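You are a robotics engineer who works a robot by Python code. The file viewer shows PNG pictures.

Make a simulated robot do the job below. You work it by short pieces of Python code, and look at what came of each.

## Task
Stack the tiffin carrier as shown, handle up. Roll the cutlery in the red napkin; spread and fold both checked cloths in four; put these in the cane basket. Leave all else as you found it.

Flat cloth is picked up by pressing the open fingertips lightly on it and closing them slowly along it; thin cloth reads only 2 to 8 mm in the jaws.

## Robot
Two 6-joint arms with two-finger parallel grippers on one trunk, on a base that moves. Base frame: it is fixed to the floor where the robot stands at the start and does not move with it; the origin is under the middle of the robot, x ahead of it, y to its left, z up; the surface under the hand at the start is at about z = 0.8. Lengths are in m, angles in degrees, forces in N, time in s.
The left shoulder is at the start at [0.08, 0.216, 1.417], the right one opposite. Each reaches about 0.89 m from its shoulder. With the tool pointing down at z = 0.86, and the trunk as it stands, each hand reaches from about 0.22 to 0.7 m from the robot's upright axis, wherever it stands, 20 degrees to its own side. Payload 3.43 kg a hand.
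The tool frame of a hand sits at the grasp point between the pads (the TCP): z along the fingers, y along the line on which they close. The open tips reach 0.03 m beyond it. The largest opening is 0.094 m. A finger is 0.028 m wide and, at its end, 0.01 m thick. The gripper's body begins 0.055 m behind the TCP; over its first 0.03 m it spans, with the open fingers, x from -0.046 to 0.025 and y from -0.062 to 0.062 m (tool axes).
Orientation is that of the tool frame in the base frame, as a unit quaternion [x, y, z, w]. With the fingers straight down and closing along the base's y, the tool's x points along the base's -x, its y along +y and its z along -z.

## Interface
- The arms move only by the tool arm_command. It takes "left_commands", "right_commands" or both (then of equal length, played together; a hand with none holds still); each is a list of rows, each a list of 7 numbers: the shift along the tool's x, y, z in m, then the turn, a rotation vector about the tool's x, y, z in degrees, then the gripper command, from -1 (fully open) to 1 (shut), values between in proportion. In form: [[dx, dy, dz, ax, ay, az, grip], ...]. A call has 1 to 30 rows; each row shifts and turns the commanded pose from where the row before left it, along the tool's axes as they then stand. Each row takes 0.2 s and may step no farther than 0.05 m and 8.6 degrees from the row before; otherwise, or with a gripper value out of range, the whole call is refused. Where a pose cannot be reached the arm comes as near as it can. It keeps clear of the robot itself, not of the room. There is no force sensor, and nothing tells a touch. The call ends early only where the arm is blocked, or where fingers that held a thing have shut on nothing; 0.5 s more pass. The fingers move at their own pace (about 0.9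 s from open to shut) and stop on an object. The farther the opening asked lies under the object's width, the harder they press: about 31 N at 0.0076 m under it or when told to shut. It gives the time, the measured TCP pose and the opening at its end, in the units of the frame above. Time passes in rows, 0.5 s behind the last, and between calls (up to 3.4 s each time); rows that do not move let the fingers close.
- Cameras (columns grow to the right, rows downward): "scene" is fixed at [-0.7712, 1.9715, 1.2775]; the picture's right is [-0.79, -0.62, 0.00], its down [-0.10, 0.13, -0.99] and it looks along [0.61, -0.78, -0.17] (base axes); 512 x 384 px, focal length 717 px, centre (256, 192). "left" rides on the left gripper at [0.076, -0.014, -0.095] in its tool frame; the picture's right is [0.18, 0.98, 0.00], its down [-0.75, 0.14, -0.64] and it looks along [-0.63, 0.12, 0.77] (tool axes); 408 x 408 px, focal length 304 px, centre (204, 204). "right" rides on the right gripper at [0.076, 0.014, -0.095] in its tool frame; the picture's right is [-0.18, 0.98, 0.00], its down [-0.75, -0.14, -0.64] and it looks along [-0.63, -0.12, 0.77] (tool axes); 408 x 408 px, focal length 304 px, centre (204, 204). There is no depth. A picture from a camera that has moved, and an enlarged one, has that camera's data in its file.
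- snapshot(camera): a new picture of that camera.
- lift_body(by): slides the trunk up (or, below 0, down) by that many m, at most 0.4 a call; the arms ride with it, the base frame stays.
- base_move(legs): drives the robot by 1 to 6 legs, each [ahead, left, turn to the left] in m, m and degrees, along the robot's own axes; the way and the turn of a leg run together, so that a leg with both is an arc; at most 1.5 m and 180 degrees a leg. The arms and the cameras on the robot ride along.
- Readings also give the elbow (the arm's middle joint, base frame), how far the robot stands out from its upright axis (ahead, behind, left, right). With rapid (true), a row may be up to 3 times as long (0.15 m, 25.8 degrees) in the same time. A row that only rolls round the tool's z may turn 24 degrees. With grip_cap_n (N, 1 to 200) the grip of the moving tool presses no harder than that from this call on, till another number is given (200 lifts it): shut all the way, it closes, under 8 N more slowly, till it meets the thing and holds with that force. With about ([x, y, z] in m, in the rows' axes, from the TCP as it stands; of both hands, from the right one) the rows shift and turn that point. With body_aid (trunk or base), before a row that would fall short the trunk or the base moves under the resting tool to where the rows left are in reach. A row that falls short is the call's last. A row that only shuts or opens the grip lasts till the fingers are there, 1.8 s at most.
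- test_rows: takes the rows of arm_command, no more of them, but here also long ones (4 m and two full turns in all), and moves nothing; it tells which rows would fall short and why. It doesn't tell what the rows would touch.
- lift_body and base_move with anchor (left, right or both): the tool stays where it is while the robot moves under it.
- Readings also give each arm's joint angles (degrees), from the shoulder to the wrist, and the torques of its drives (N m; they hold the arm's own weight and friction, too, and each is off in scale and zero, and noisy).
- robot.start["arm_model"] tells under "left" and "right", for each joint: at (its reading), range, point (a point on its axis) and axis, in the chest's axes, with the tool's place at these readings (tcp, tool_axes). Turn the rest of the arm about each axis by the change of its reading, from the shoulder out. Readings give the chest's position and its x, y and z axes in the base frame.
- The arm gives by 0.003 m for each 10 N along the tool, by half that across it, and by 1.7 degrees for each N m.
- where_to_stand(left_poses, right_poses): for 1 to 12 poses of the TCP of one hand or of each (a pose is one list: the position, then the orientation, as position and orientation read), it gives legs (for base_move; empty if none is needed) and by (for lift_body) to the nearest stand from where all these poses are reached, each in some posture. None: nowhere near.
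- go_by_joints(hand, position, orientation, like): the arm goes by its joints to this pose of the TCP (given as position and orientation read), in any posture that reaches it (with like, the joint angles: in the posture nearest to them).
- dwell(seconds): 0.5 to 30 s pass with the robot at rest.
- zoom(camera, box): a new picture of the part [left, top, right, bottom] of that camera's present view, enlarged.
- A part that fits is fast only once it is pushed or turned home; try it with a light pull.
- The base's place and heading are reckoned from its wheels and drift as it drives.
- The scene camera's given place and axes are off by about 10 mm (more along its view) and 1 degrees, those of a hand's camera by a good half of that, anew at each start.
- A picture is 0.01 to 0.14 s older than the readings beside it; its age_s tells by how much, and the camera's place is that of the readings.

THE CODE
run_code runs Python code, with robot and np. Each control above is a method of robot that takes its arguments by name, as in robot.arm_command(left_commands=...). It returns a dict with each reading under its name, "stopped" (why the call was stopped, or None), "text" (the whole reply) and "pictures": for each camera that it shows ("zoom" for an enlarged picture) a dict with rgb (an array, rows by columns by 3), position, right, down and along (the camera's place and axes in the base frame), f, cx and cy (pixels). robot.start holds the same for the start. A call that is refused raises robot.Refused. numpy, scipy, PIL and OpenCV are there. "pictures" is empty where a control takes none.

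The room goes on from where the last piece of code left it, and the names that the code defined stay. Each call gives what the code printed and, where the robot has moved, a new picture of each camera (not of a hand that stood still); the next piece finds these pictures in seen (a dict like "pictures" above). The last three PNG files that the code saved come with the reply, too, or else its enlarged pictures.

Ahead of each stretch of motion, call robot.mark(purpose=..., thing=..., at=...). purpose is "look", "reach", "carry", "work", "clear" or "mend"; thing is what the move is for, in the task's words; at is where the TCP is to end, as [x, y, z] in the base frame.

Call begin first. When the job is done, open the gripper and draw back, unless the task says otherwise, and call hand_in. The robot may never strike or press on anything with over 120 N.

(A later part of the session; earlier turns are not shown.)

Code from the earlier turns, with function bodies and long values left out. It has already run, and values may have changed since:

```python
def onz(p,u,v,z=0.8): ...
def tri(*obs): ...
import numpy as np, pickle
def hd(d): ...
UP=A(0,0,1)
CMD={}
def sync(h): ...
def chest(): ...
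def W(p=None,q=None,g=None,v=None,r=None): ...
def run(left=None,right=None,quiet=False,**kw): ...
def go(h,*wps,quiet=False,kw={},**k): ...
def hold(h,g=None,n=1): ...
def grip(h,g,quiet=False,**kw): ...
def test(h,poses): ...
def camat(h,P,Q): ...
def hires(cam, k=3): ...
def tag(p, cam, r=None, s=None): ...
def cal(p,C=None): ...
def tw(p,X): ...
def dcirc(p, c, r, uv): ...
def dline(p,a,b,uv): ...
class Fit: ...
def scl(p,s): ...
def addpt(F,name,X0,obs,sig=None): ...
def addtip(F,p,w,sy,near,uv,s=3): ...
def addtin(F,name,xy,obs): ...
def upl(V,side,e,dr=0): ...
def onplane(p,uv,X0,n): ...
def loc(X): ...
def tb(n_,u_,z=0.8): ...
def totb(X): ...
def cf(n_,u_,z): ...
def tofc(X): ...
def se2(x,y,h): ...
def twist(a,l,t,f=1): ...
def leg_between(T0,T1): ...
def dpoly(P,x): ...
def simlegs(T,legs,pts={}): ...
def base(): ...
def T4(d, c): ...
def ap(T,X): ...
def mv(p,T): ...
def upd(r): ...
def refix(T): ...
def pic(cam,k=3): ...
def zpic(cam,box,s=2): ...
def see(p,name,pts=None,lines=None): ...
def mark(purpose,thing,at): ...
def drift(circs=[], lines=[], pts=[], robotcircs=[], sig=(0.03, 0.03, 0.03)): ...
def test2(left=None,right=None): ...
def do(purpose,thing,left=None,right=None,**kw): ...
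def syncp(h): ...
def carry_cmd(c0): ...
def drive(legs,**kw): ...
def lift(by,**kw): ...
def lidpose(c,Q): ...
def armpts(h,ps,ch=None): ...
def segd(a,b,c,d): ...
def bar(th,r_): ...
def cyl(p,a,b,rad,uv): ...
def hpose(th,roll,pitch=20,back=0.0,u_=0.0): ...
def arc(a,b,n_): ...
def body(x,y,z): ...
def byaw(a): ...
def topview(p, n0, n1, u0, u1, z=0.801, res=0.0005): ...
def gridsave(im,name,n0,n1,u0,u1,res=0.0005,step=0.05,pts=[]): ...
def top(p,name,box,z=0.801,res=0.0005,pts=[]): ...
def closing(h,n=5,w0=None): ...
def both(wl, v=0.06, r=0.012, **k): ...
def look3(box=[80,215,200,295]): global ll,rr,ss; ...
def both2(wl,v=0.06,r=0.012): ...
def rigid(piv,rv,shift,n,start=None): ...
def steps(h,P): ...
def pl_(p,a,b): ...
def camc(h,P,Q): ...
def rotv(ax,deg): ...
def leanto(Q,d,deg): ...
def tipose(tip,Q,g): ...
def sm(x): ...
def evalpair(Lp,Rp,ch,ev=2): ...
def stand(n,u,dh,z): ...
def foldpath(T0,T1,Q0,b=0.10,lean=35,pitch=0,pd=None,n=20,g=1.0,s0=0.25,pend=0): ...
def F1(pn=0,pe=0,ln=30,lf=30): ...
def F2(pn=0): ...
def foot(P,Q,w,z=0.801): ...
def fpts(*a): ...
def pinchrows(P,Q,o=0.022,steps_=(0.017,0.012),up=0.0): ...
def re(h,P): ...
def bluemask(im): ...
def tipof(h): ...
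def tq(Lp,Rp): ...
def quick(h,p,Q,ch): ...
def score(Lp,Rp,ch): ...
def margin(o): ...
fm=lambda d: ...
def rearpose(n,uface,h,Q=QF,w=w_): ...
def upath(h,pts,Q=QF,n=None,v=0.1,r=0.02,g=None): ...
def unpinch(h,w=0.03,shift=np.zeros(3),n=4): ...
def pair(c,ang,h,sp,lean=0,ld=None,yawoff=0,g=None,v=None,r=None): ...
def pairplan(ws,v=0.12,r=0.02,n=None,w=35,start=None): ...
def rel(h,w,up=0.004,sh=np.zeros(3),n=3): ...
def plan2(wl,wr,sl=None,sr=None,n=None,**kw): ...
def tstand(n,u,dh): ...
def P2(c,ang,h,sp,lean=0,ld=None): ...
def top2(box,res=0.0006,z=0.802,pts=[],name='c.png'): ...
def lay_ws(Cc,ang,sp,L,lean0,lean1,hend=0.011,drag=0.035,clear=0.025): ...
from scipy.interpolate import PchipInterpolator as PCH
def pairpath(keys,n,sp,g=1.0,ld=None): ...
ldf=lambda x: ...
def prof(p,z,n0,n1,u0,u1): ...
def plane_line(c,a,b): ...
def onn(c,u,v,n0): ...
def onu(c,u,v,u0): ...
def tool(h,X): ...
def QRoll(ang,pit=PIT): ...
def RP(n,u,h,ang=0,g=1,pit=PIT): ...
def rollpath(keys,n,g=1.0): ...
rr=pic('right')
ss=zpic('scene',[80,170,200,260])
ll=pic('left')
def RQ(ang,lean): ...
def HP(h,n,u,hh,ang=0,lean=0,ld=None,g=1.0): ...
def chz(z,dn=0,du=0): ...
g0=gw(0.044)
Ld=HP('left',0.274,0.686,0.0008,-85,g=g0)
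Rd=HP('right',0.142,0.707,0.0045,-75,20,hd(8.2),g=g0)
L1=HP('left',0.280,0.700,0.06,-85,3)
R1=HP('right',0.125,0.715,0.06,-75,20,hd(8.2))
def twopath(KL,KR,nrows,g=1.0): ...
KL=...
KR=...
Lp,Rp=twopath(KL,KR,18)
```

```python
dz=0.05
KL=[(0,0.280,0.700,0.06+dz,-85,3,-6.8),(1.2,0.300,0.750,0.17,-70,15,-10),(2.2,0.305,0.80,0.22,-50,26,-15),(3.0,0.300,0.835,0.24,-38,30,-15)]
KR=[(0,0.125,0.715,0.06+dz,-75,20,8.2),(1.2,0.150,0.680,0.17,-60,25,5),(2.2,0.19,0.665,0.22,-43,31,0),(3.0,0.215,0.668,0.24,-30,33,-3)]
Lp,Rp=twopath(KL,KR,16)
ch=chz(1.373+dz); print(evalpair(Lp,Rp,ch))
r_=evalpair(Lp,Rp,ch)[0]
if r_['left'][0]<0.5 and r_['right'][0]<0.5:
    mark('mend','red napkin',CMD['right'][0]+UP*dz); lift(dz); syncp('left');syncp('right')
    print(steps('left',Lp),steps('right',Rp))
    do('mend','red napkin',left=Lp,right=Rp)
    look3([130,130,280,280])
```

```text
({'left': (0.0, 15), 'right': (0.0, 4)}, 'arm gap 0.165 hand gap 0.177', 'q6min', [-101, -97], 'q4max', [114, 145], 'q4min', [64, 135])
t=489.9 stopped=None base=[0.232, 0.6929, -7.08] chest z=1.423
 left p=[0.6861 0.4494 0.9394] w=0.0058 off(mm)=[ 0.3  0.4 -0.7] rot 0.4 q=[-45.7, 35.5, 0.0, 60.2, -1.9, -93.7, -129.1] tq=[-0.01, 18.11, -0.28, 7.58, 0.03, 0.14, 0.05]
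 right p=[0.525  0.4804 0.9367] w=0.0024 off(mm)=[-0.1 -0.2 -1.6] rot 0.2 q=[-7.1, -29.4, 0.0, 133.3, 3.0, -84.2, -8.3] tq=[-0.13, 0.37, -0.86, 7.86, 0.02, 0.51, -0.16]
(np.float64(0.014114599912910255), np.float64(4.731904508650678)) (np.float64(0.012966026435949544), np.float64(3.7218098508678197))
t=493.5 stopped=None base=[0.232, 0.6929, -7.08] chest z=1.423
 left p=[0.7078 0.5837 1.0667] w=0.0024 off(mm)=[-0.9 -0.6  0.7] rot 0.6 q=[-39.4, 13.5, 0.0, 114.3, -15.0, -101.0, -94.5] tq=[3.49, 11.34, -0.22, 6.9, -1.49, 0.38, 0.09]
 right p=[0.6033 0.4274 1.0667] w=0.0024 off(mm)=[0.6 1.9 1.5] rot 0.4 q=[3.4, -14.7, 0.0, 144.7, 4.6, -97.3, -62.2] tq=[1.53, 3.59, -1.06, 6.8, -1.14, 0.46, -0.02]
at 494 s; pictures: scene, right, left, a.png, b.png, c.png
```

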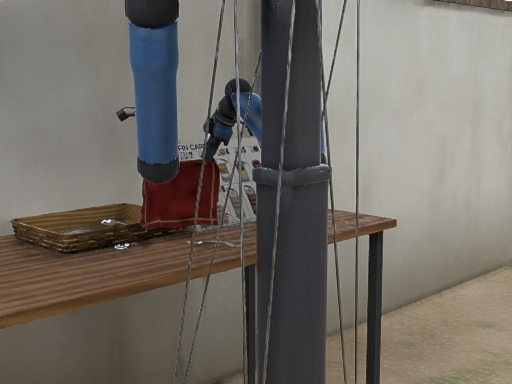

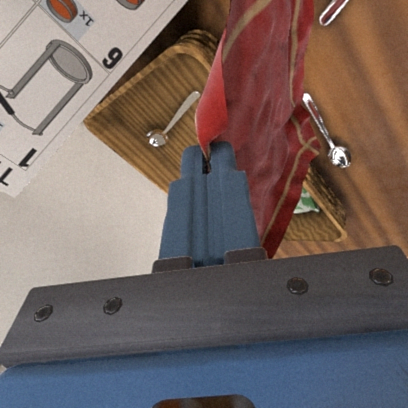

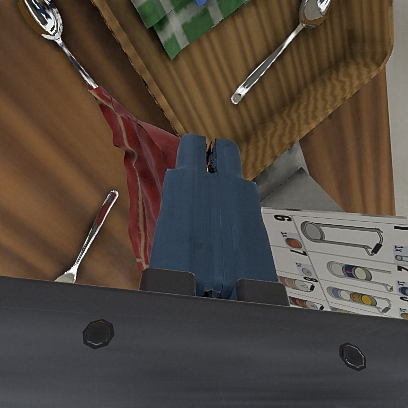

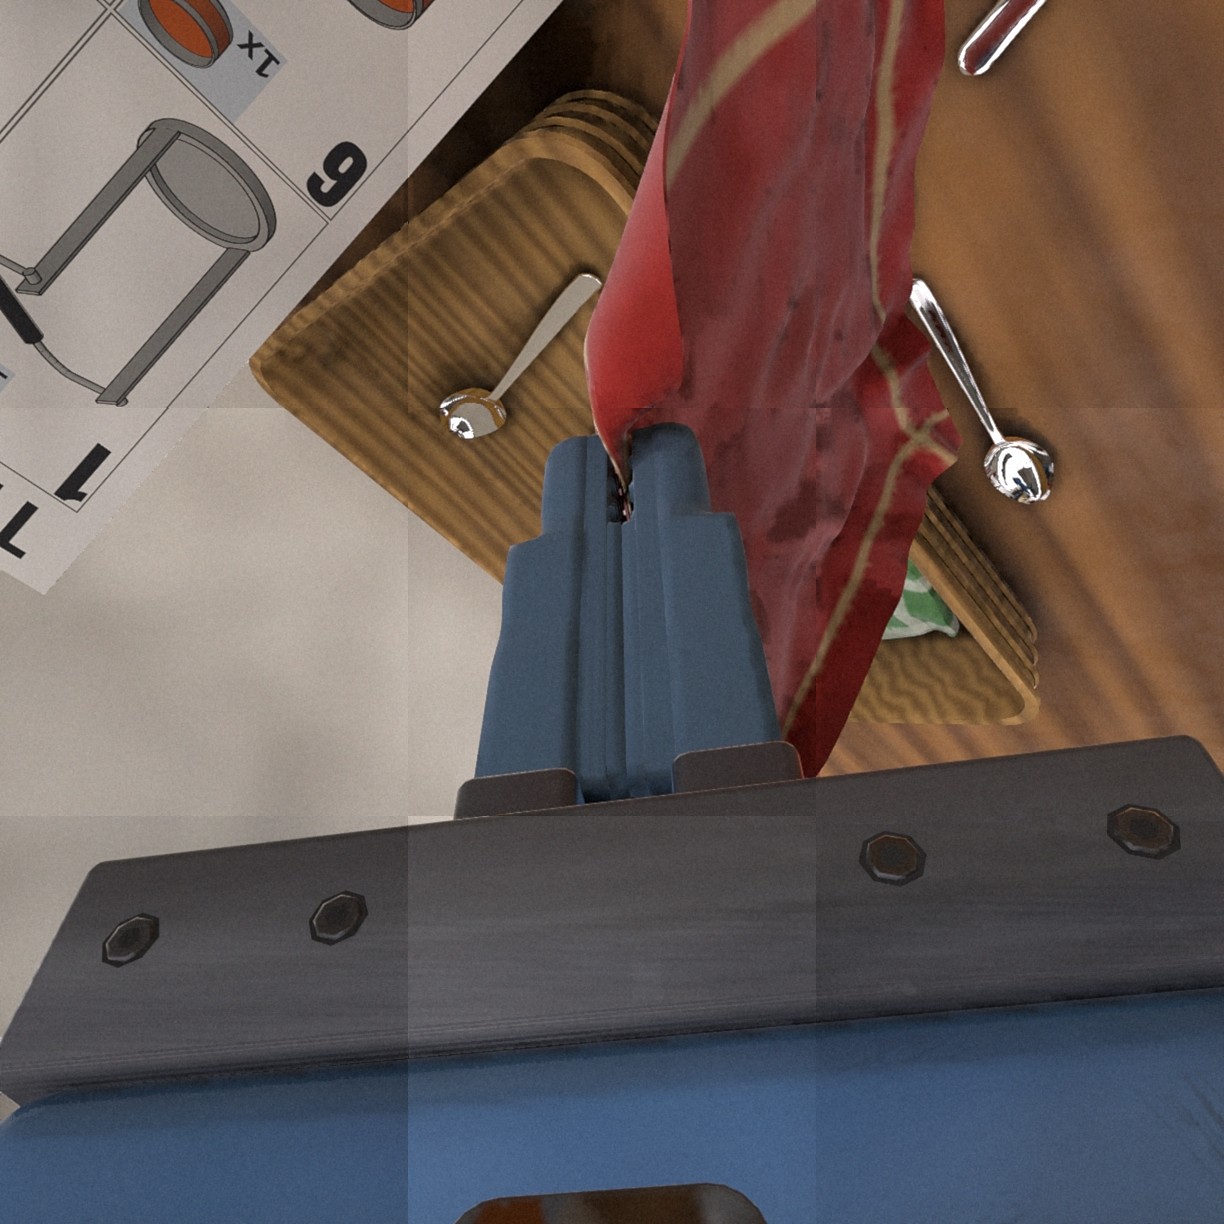

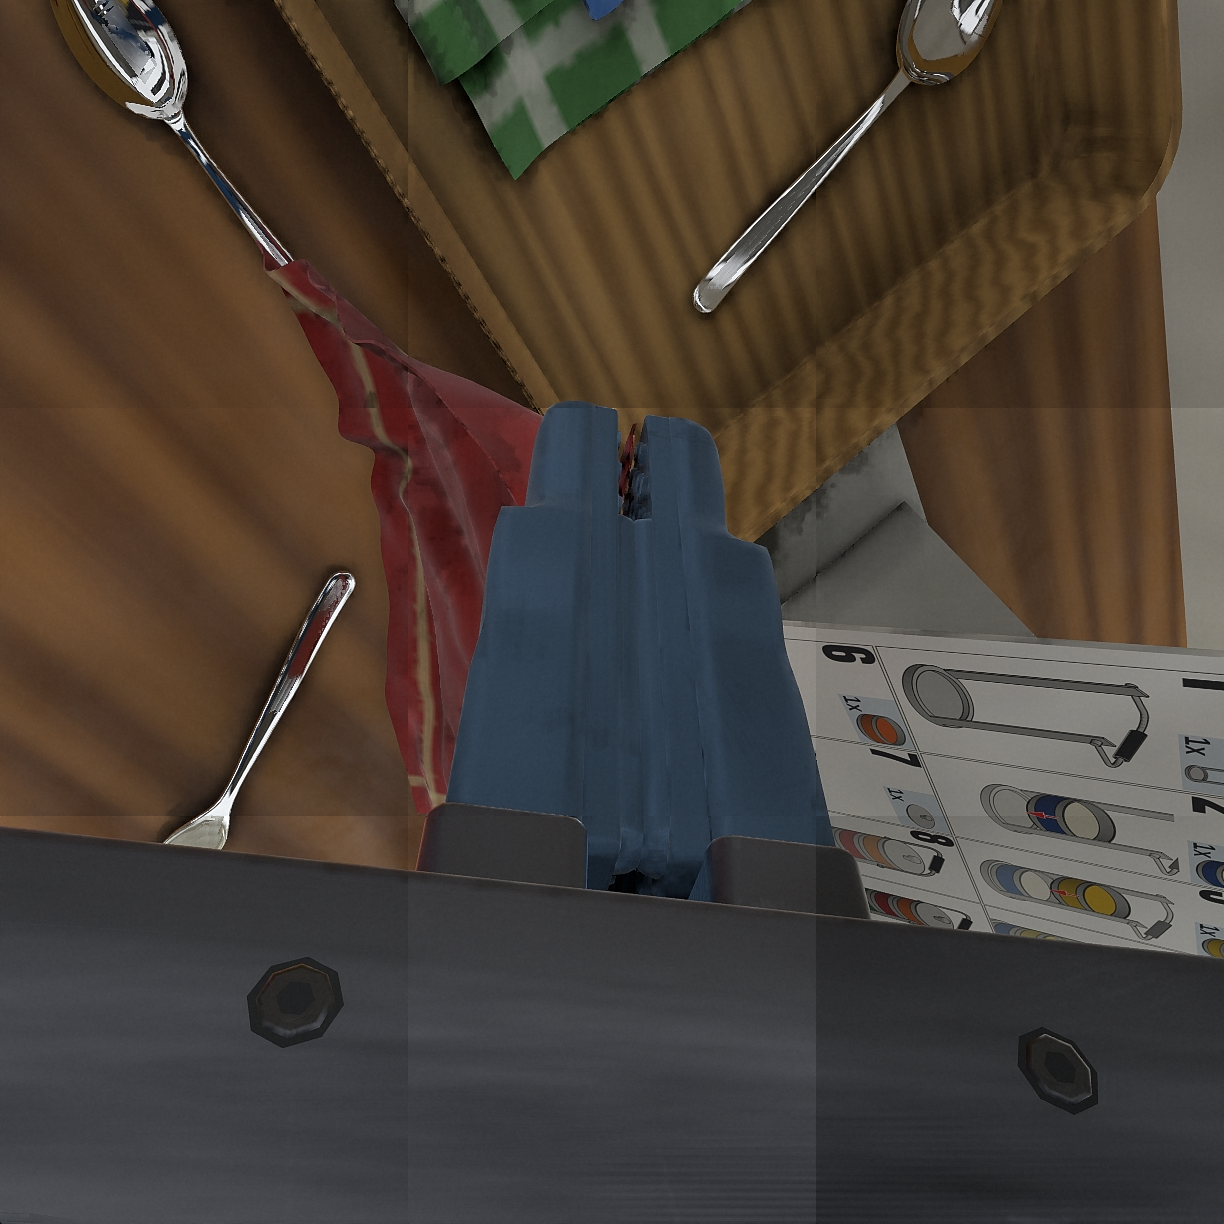

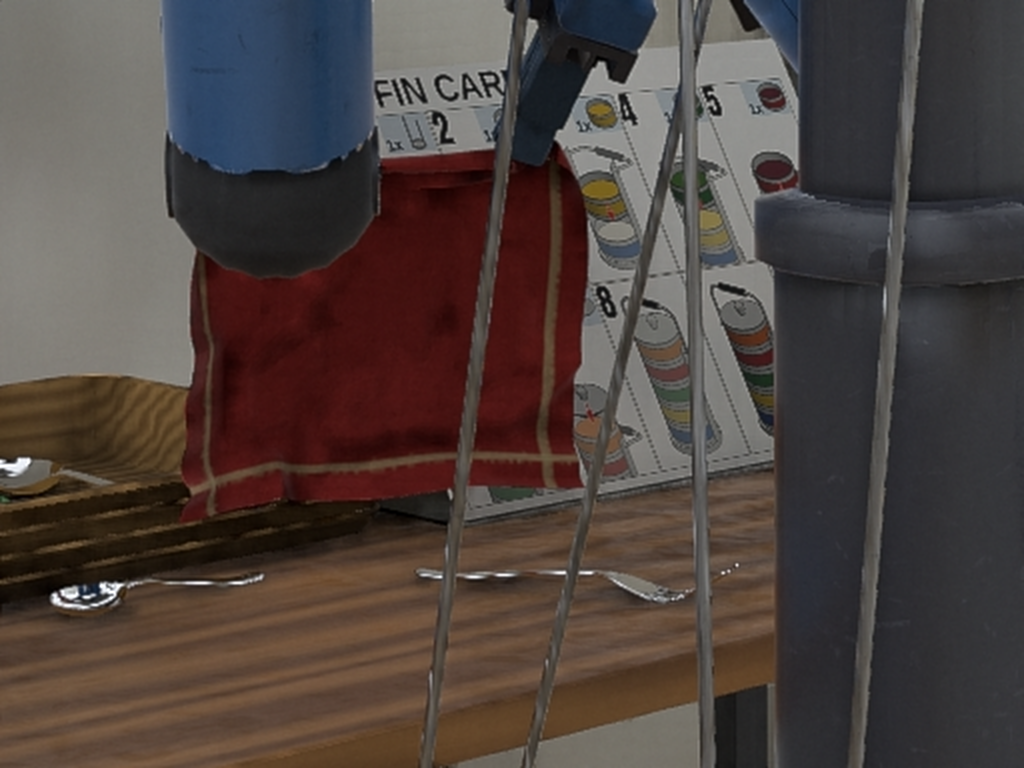

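```python
cs=cal(ss);cl=cal(ll);cr=cal(rr)
X,e=tri((cs,417,573),(cl,348,574),(cr,963,71)); print('fork end',totb(X),np.round(e,4), totb(onz(cl,348,574,0.803)), totb(onz(cr,963,71,0.803)))
X,e=tri((cs,600,573),(cl,226,803)); print('fork neck',totb(X),np.round(e,4), totb(onz(cl,226,803,0.811)))
X,e=tri((cs,181,522),(cl,265,250),(cr,962,445)); print('nap corner',totb(X),np.round(e,4))
uc=0.895; s=0.0915
KL=[(0,0.300,0.835,0.24,-38,30,-15),(1.0,0.305,0.92,0.243,-18,30,-10),(1.8,0.298,uc+s,0.235,-8,28,-6.8),(2.4,0.262,uc+s,0.207,-8,25,-6.8),(3.6,0.16,uc+s,0.112,-8,16,-6.8),(4.8,0.072,uc+s,0.022,-8,6,-6.8),(5.2,0.06,uc+s,0.006,-8,4,-6.8)]
KR=[(0,0.215,0.668,0.24,-30,33,-3),(1.0,0.272,0.74,0.243,-11,31,-5),(1.8,0.298,uc-s,0.235,-2,28,-6.8),(2.4,0.262,uc-s,0.207,-2,25,-6.8),(3.6,0.16,uc-s,0.112,-2,16,-6.8),(4.8,0.072,uc-s,0.022,-2,6,-6.8),(5.2,0.06,uc-s,0.006,-2,4,-6.8)]
Lp,Rp=twopath(KL,KR,29)
print(steps('left',Lp),steps('right',Rp),evalpair(Lp,Rp,chest()),tq(Lp,Rp))
print([round(float(np.linalg.norm((a[0]+a[1].apply([0,0,.03]))-(b[0]+b[1].apply([0,0,.03])))),3) for a,b in zip(Lp,Rp)])
if tq(Lp,Rp)[0]:
    do('mend','red napkin',left=Lp,right=Rp)
    look3([100,200,260,300])
```

```text
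fork end [0.2414 0.7292 0.8021] [0.0017 0.0014 0.0005] [0.2405 0.7285 0.803 ] [0.2409 0.7284 0.803 ]
fork neck [0.1376 0.6843 0.8111] [0.0004 0.0004] [0.1373 0.6838 0.811 ]
nap corner [0.2927 0.8546 0.8441] [0.0024 0.0029 0.0012]
(np.float64(0.021776879744813283), np.float64(4.11272751894824)) (np.float64(0.021776879744813363), np.float64(4.123314257412082)) ({'left': (0.0, 10), 'right': (0.0, 10)}, 'arm gap 0.183 hand gap 0.183', 'q6min', [-104, -104], 'q4max', [128, 143], 'q4min', [114, 113]) (True, '')
[0.186, 0.184, 0.184, 0.183, 0.183, 0.183, 0.183, 0.183, 0.183, 0.183, 0.183, 0.183, 0.183, 0.183, 0.183, 0.183, 0.183, 0.183, 0.183, 0.183, 0.183, 0.183, 0.183, 0.183, 0.183, 0.183, 0.183, 0.183, 0.183]
t=500.3 stopped=None base=[0.232, 0.6928, -7.08] chest z=1.423
 left p=[0.5015 0.7584 0.837 ] w=0.0024 off(mm)=[ 0.7 -1.2  1.1] rot 0.5 q=[-35.5, -24.4, 0.0, 114.6, -2.2, -86.4, -62.0] tq=[0.81, -0.94, -0.25, 6.32, -0.42, -0.35, 0.09]
 right p=[0.4794 0.579  0.8372] w=0.0024 off(mm)=[0.3 1.2 1.3] rot 0.1 q=[-38.6, -22.8, 0.0, 113.6, -2.5, -87.5, -49.8] tq=[-0.42, 1.14, -1.06, 6.62, -0.63, -0.15, 0.05]
at 500 s; pictures: scene, right, left, a.png, b.png, c.png
```

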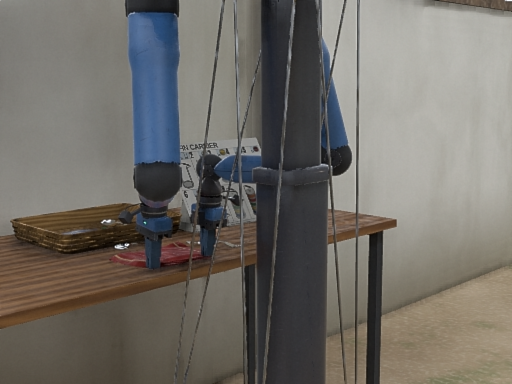

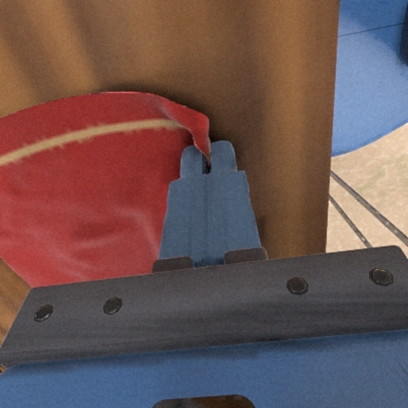

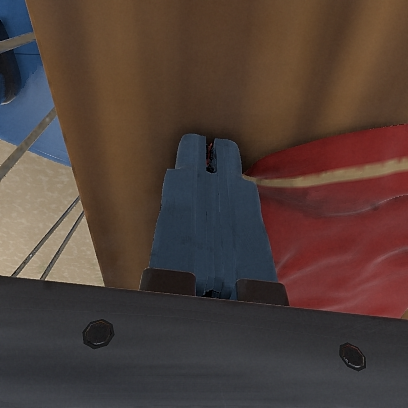

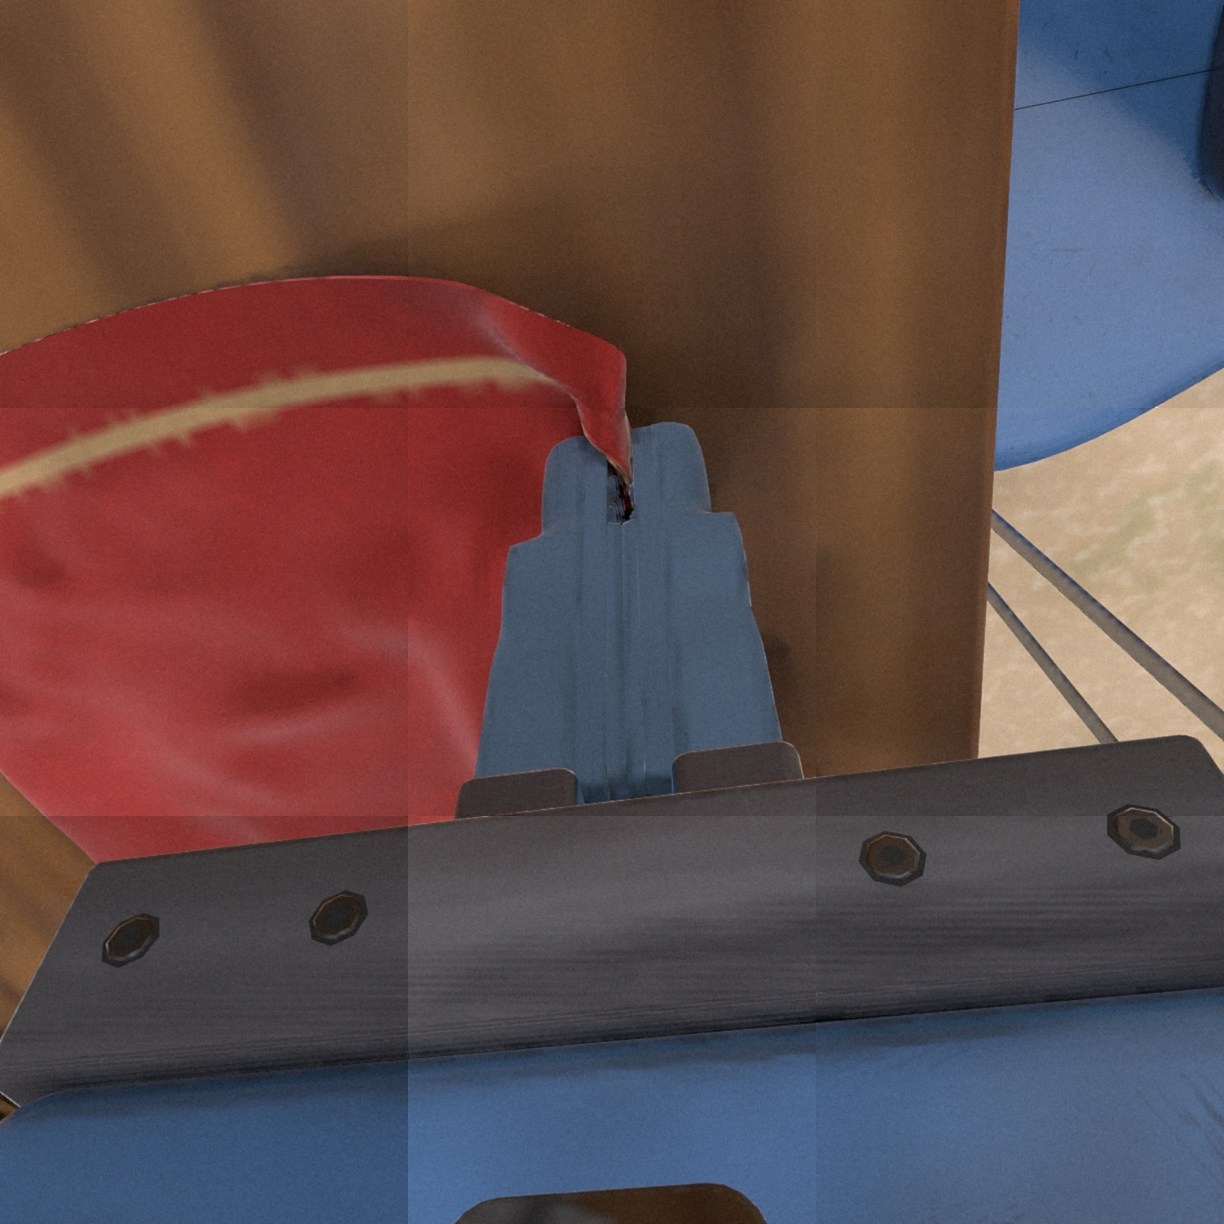

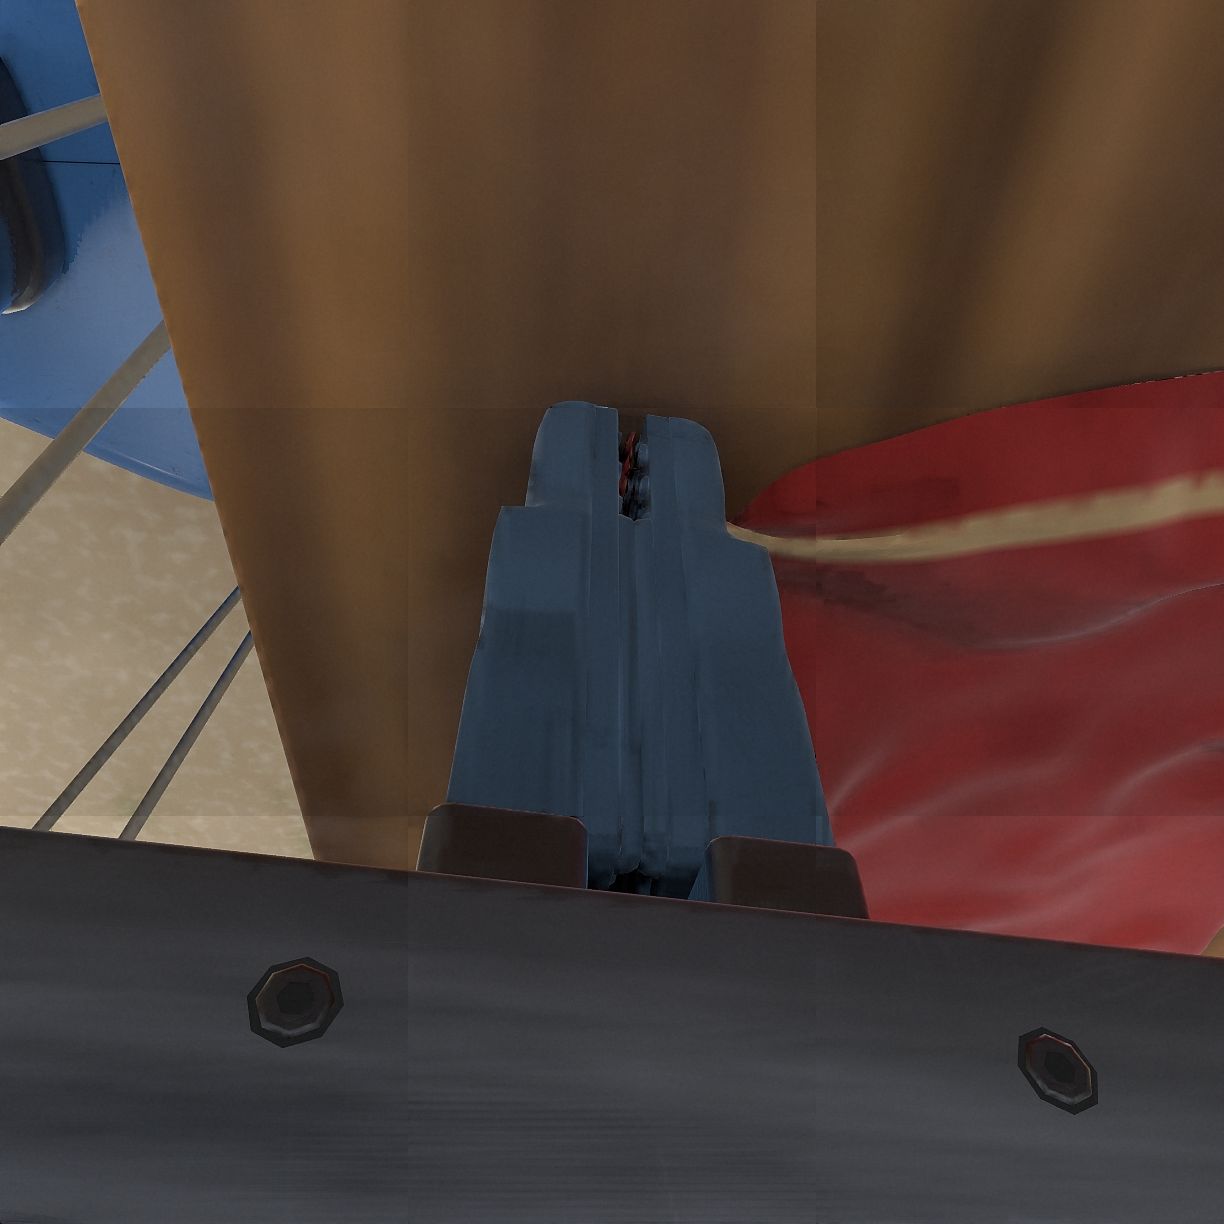

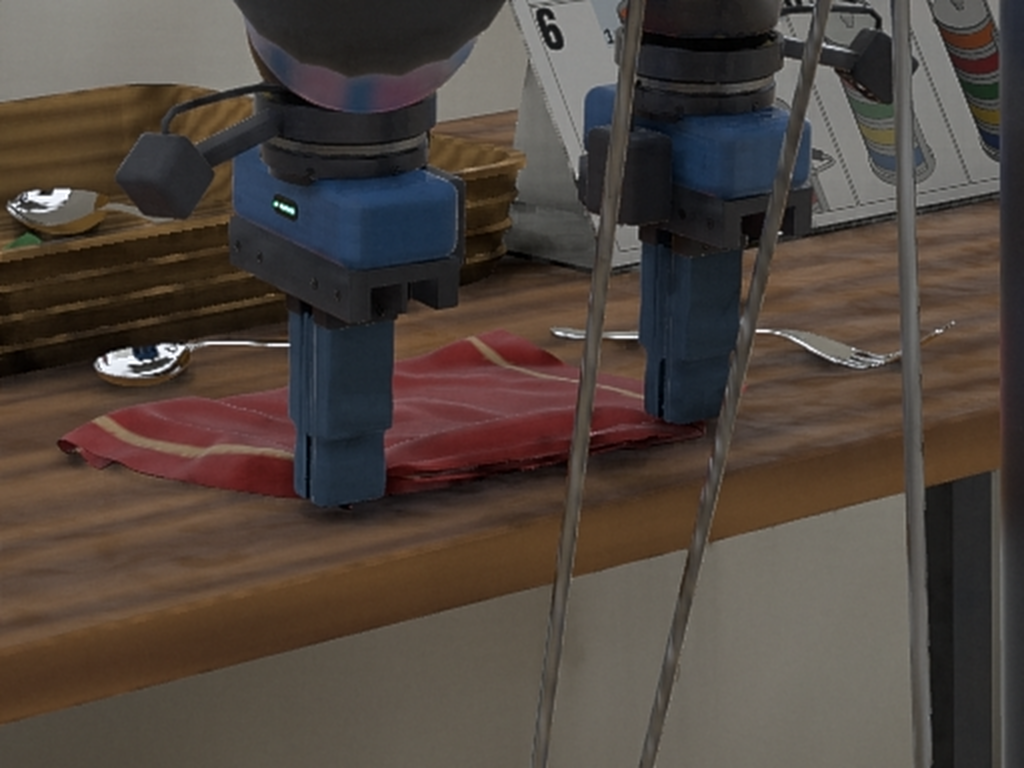

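```python
s2=zpic('scene',[103,235,193,285]); see(s2,'c.png')
cs=cal(ss)
print(totb(onz(cs,58,443,0.805)),totb(onz(cs,500,331,0.812)),totb(onz(cs,560,362,0.801)))
top(ss,'a.png',(0.0,0.35,0.65,1.1),z=0.804,res=0.0005)
```

```text
[0.2202 1.0121 0.805 ] [0.2267 0.7741 0.812 ] [0.197  0.7643 0.801 ]
at 500 s; pictures: c.png, a.png
```

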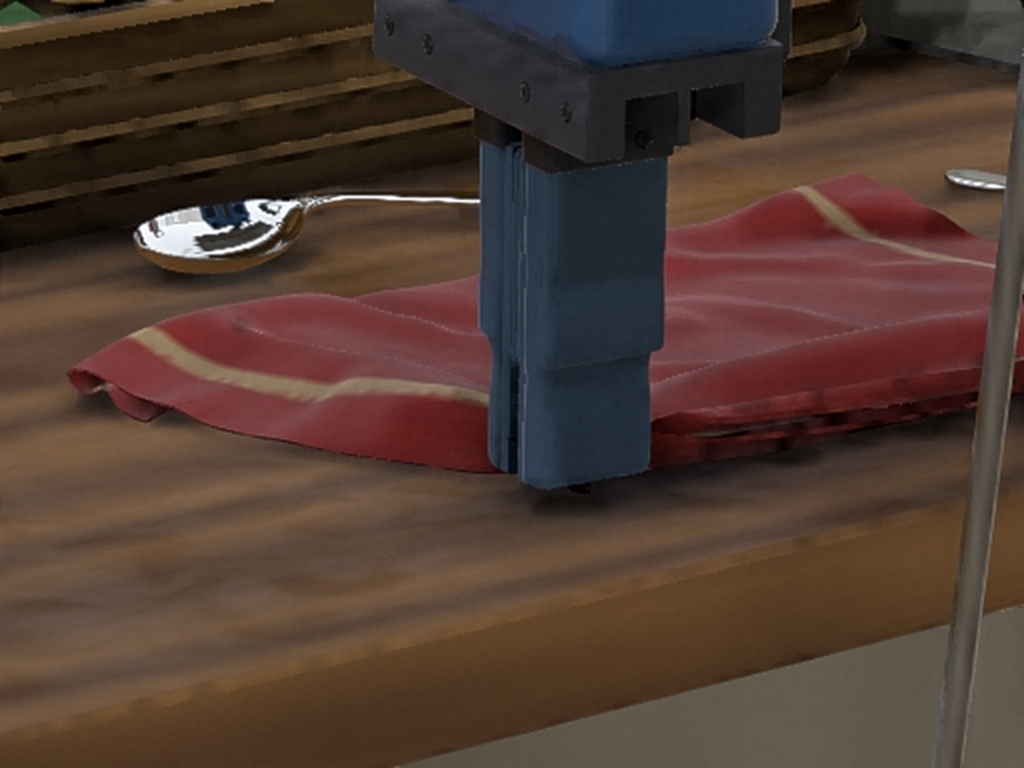

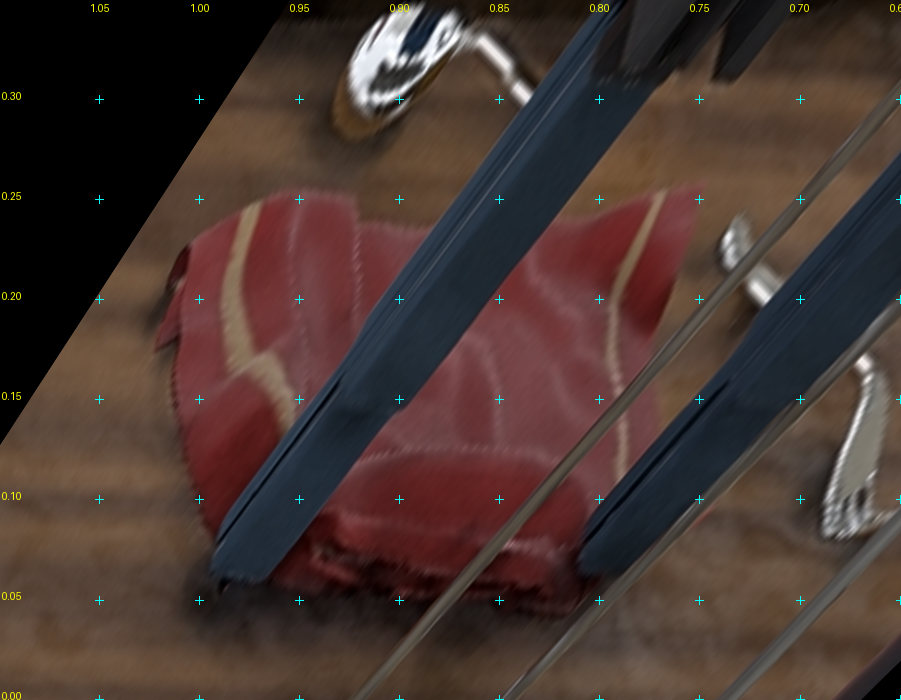

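```python
def both_keys(K,aL=-8,aR=-2):
    return [(t,n,uc+s,h,aL,le,-6.8) for t,n,h,le in K],[(t,n,uc-s,h,aR,le,-6.8) for t,n,h,le in K]
KL,KR=both_keys([(0,0.06,0.006,4),(0.8,0.115,0.095,14),(1.6,0.2,0.185,23),(2.3,0.27,0.222,26),(2.8,0.295,0.226,26)])
Lp,Rp=twopath(KL,KR,15)
print(steps('left',Lp),evalpair(Lp,Rp,chest()))
do('mend','red napkin',left=Lp,right=Rp)
look3([80,150,220,270])
```

```text
(np.float64(0.02990971919300932), np.float64(2.4238762183235885)) ({'left': (0.0, 14), 'right': (0.0, 14)}, 'arm gap 0.183 hand gap 0.183', 'q6min', [-105, -105], 'q4max', [133, 132], 'q4min', [118, 117])
t=503.7 stopped=None base=[0.232, 0.6928, -7.08] chest z=1.423
 left p=[0.7236 0.733  1.0531] w=0.0024 off(mm)=[ 0.5 -0.   0.1] rot 0.5 q=[-20.2, 4.3, 0.0, 125.1, -8.7, -104.5, -81.5] tq=[1.94, 7.76, -0.33, 7.21, -0.94, 0.5, 0.05]
 right p=[0.7019 0.5522 1.0542] w=0.0024 off(mm)=[0.4 0.9 1.2] rot 0.3 q=[-22.8, 5.6, 0.0, 123.8, -9.8, -105.1, -70.4] tq=[1.5, 10.79, -1.12, 6.43, -1.12, 0.4, -0.07]
at 505 s; pictures: scene, right, left, a.png, b.png, c.png
```

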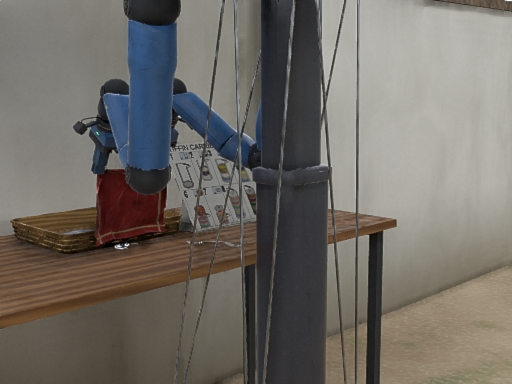

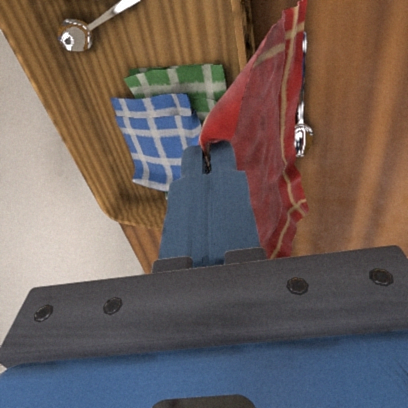

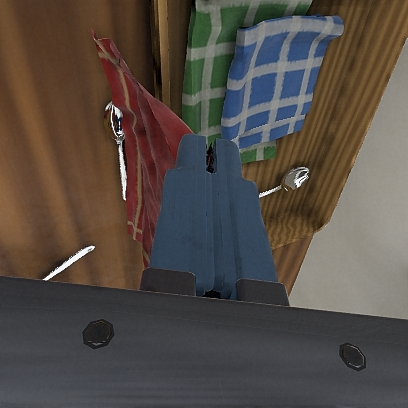

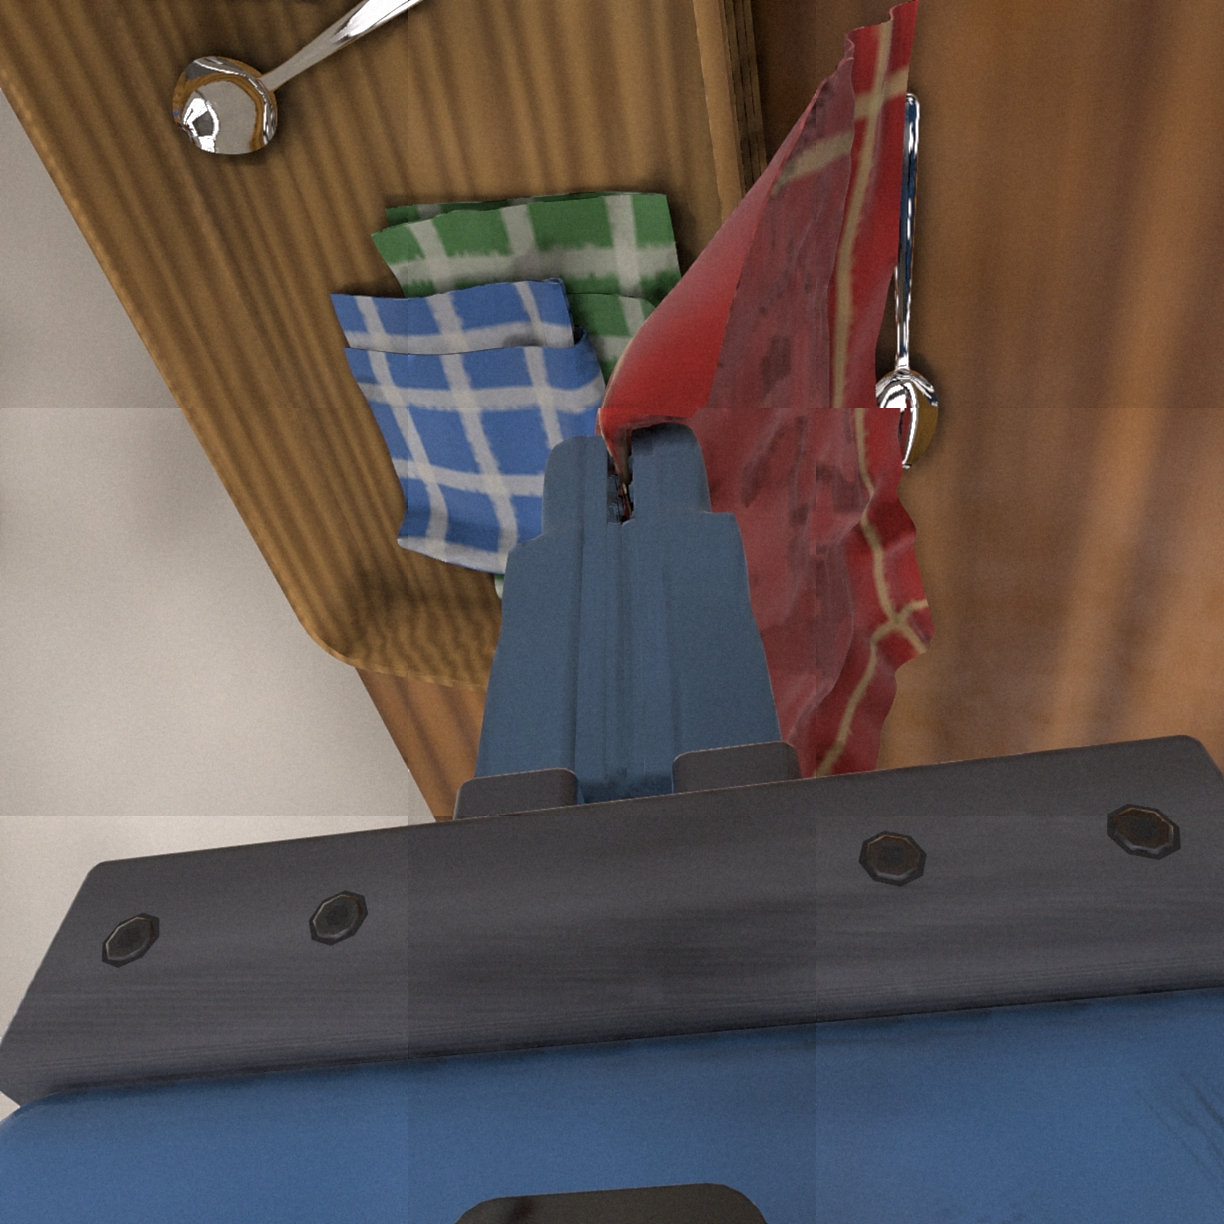

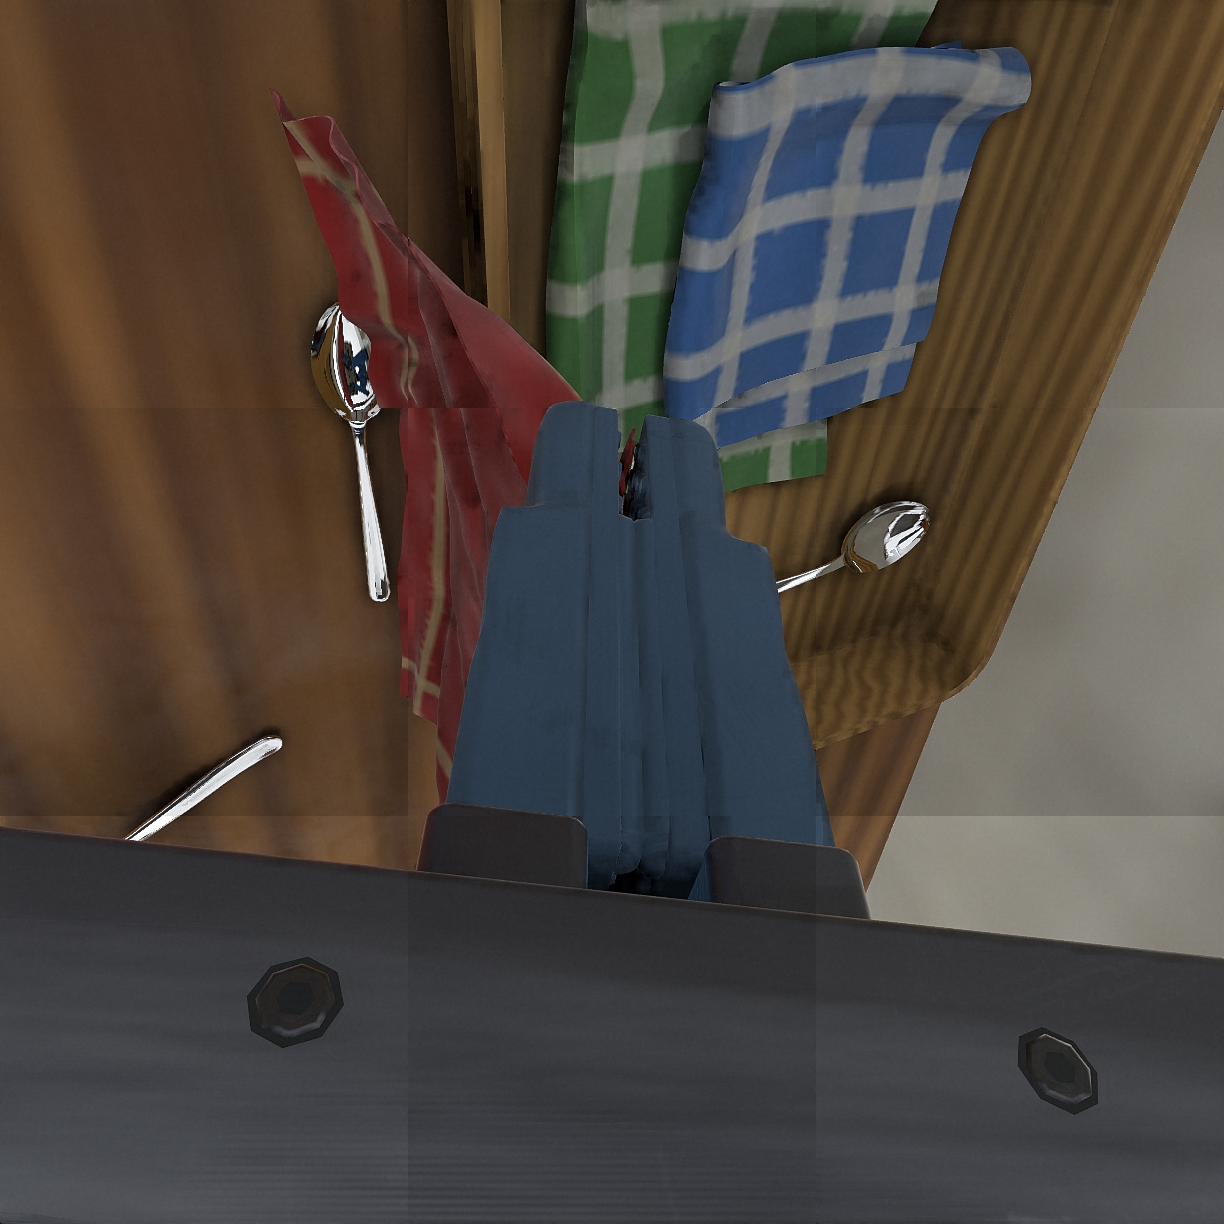

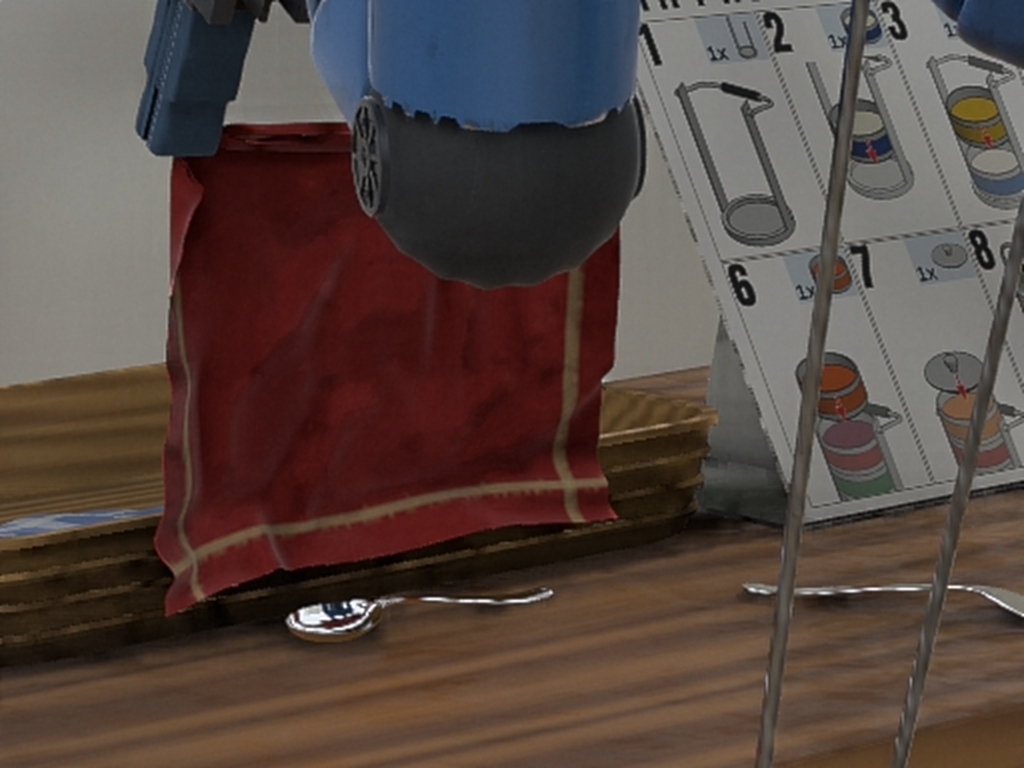

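```python
cs=cal(ss);cl=cal(ll);cr=cal(rr)
for nm,obs in [('L corner',[(cs,165,615),(cl,272,90),(cr,935,645)]),('R corner',[(cs,617,518),(cl,401,695),(cr,917,0)]),('R cross',[(cs,568,485),(cl,424,683),(cr,876,97)]),('L cross',[(cs,190,562),(cr,897,622)])]:
    X,e=tri(*obs); print(nm,totb(X),np.round(e,4))
for z in (1.423,1.47,1.50):
  for le in (15,22,30):
    for n_ in (0.05,0.075):
      L_,R_=HP('left',n_,uc+s,0.21,-8,le),HP('right',n_,uc-s,0.21,-2,le)
      print(z,le,n_,fm(score([L_],[R_],chz(z))),evalpair([L_],[R_],chz(z))[0::3])
```

```text
L corner [0.2821 1.0091 0.8316] [0.0028 0.0039 0.0029]
R corner [0.2908 0.7661 0.833 ] [0.0005 0.0036 0.0033]
R cross [0.2987 0.7863 0.8501] [0.0005 0.0029 0.0032]
L cross [0.294  0.9894 0.8463] [0.0018 0.0018]
1.423 15 0.05 {'q1L': 47.252, 'q1R': 49.754, 'D': 0.253, 'q6': 110.382, 'gap': 0.183} ({'left': (19.1, 0), 'right': (14.0, 0)}, [-115, -115], 'q4min')
1.423 15 0.075 {'q1L': 41.322, 'q1R': 43.98, 'D': 0.265, 'q6': 110.515, 'gap': 0.183} ({'left': (9.2, 0), 'right': (5.2, 0)}, [-115, -115], 'q4min')
1.423 22 0.05 {'q1L': 55.272, 'q1R': 57.409, 'D': 0.249, 'q6': 103.857, 'gap': 0.183} ({'left': (21.2, 0), 'right': (15.5, 0)}, [-112, -112], 'q4min')
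1.423 22 0.075 {'q1L': 47.837, 'q1R': 50.318, 'D': 0.259, 'q6': 103.151, 'gap': 0.183} ({'left': (13.4, 0), 'right': (7.6, 0)}, [-110, -110], 'q4min')
1.423 30 0.05 {'q1L': 66.072, 'q1R': 67.496, 'D': 0.253, 'q6': 98.329, 'gap': 0.183} ({'left': (17.5, 0), 'right': (12.4, 0)}, [-105, -106], 'q4min')
1.423 30 0.075 {'q1L': 56.761, 'q1R': 58.814, 'D': 0.259, 'q6': 95.835, 'gap': 0.183} ({'left': (12.6, 0), 'right': (7.2, 0)}, [-101, -102], 'q4min')
1.47 15 0.05 {'q1L': 47.246, 'q1R': 49.748, 'D': 0.289, 'q6': 99.528, 'gap': 0.183} ({'left': (0.0, 0), 'right': (0.0, 0)}, [-105, -106], 'q4min')
1.47 15 0.075 {'q1L': 41.317, 'q1R': 43.975, 'D': 0.3, 'q6': 99.795, 'gap': 0.183} ({'left': (0.0, 0), 'right': (0.0, 0)}, [-105, -106], 'q4min')
1.47 22 0.05 {'q1L': 55.264, 'q1R': 57.401, 'D': 0.287, 'q6': 93.54, 'gap': 0.183} ({'left': (0.0, 0), 'right': (0.0, 0)}, [-98, -100], 'q4min')
1.47 22 0.075 {'q1L': 47.831, 'q1R': 50.312, 'D': 0.296, 'q6': 92.81, 'gap': 0.183} ({'left': (0.0, 0), 'right': (0.0, 0)}, [-98, -99], 'q4min')
1.47 30 0.05 {'q1L': 66.063, 'q1R': 67.487, 'D': 0.293, 'q6': 89.104, 'gap': 0.183} ({'left': (0.0, 0), 'right': (0.0, 0)}, [-94, -95], 'q4min')
1.47 30 0.075 {'q1L': 56.753, 'q1R': 58.806, 'D': 0.298, 'q6': 86.416, 'gap': 0.183} ({'left': (0.0, 0), 'right': (0.0, 0)}, [-91, -92], 'q4min')
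1.5 15 0.05 {'q1L': 47.242, 'q1R': 49.744, 'D': 0.314, 'q6': 93.296, 'gap': 0.183} ({'left': (0.0, 0), 'right': (0.0, 0)}, [-99, -100], 'q4min')
1.5 15 0.075 {'q1L': 41.313, 'q1R': 43.972, 'D': 0.324, 'q6': 93.57, 'gap': 0.183} ({'left': (0.0, 0), 'right': (0.0, 0)}, [-99, -100], 'q4min')
1.5 22 0.05 {'q1L': 55.259, 'q1R': 57.397, 'D': 0.313, 'q6': 87.651, 'gap': 0.183} ({'left': (0.0, 0), 'right': (0.0, 0)}, [-92, -94], 'q4min')
1.5 22 0.075 {'q1L': 47.827, 'q1R': 50.308, 'D': 0.321, 'q6': 86.855, 'gap': 0.183} ({'left': (0.0, 0), 'right': (0.0, 0)}, [-92, -93], 'q4min')
1.5 30 0.05 {'q1L': 66.056, 'q1R': 67.481, 'D': 0.319, 'q6': 83.835, 'gap': 0.183} ({'left': (0.0, 0), 'right': (0.0, 0)}, [-88, -90], 'q4min')
1.5 30 0.075 {'q1L': 56.748, 'q1R': 58.801, 'D': 0.325, 'q6': 81.015, 'gap': 0.183} ({'left': (0.0, 0), 'right': (0.0, 0)}, [-85, -87], 'q4min')
at 505 s; pictures: none, as the robot has not moved
```

```python
dz=0.047
KL,KR=both_keys([(0,0.295,0.226+dz,26),(1.0,0.17,0.245,22),(1.9,0.062,0.212,15),(2.4,0.05,0.198,14),(2.9,0.075,0.184,13),(3.8,0.15,0.122,10),(4.7,0.218,0.048,7),(5.4,0.243,0.007,4)])
Lp,Rp=twopath(KL,KR,29)
r_=evalpair(Lp,Rp,chz(1.423+dz)); print(r_,fm(score(Lp,Rp,chz(1.423+dz))))
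if r_[0]['left'][0]<0.5 and r_[0]['right'][0]<0.5:
    mark('mend','red napkin',CMD['right'][0]+UP*dz); lift(dz); syncp('left');syncp('right')
    print(steps('left',Lp),steps('right',Rp))
    do('mend','red napkin',left=Lp,right=Rp)
    look3([90,200,240,300])
```

```text
({'left': (0.0, 14), 'right': (0.0, 14)}, 'arm gap 0.183 hand gap 0.183', 'q6min', [-106, -107], 'q4max', [144, 142], 'q4min', [82, 80]) {'q1L': 46.157, 'q1R': 48.695, 'D': 0.568, 'q6': 100.677, 'gap': 0.183}
t=506.0 stopped=None base=[0.232, 0.6929, -7.08] chest z=1.470
 left p=[0.7238 0.7331 1.0997] w=0.0024 off(mm)=[ 0.7 -0.  -0.4] rot 0.5 q=[-20.1, 4.3, 0.0, 125.0, -8.7, -104.4, -81.5] tq=[1.77, 8.49, -0.42, 7.0, -0.96, 0.32, -0.02]
 right p=[0.7016 0.5523 1.1011] w=0.0024 off(mm)=[0.1 0.9 1. ] rot 0.3 q=[-22.8, 5.6, 0.0, 123.8, -9.8, -105.0, -70.4] tq=[1.42, 10.46, -0.9, 6.62, -1.07, 0.32, -0.1]
(np.float64(0.02698291039769366), np.float64(1.7816489474884725)) (np.float64(0.026982910397693544), np.float64(1.7816489474884747))
t=512.3 stopped=None base=[0.232, 0.6928, -7.08] chest z=1.470
 left p=[0.6835 0.7368 0.8381] w=0.0024 off(mm)=[ 1.  -1.1  1.2] rot 0.6 q=[-18.5, 2.4, 0.0, 82.1, -1.2, -80.2, -79.0] tq=[2.17, 7.02, -0.24, 6.95, -0.93, -0.06, 0.04]
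 right p=[0.662  0.5557 0.8378] w=0.0024 off(mm)=[ 1.2 -0.5  0.9] rot 0.3 q=[-20.8, 3.7, 0.0, 80.6, -1.6, -80.3, -67.4] tq=[1.17, 8.37, -1.28, 6.27, -1.02, -0.13, -0.04]
at 512 s; pictures: scene, right, left, a.png, b.png, c.png
```

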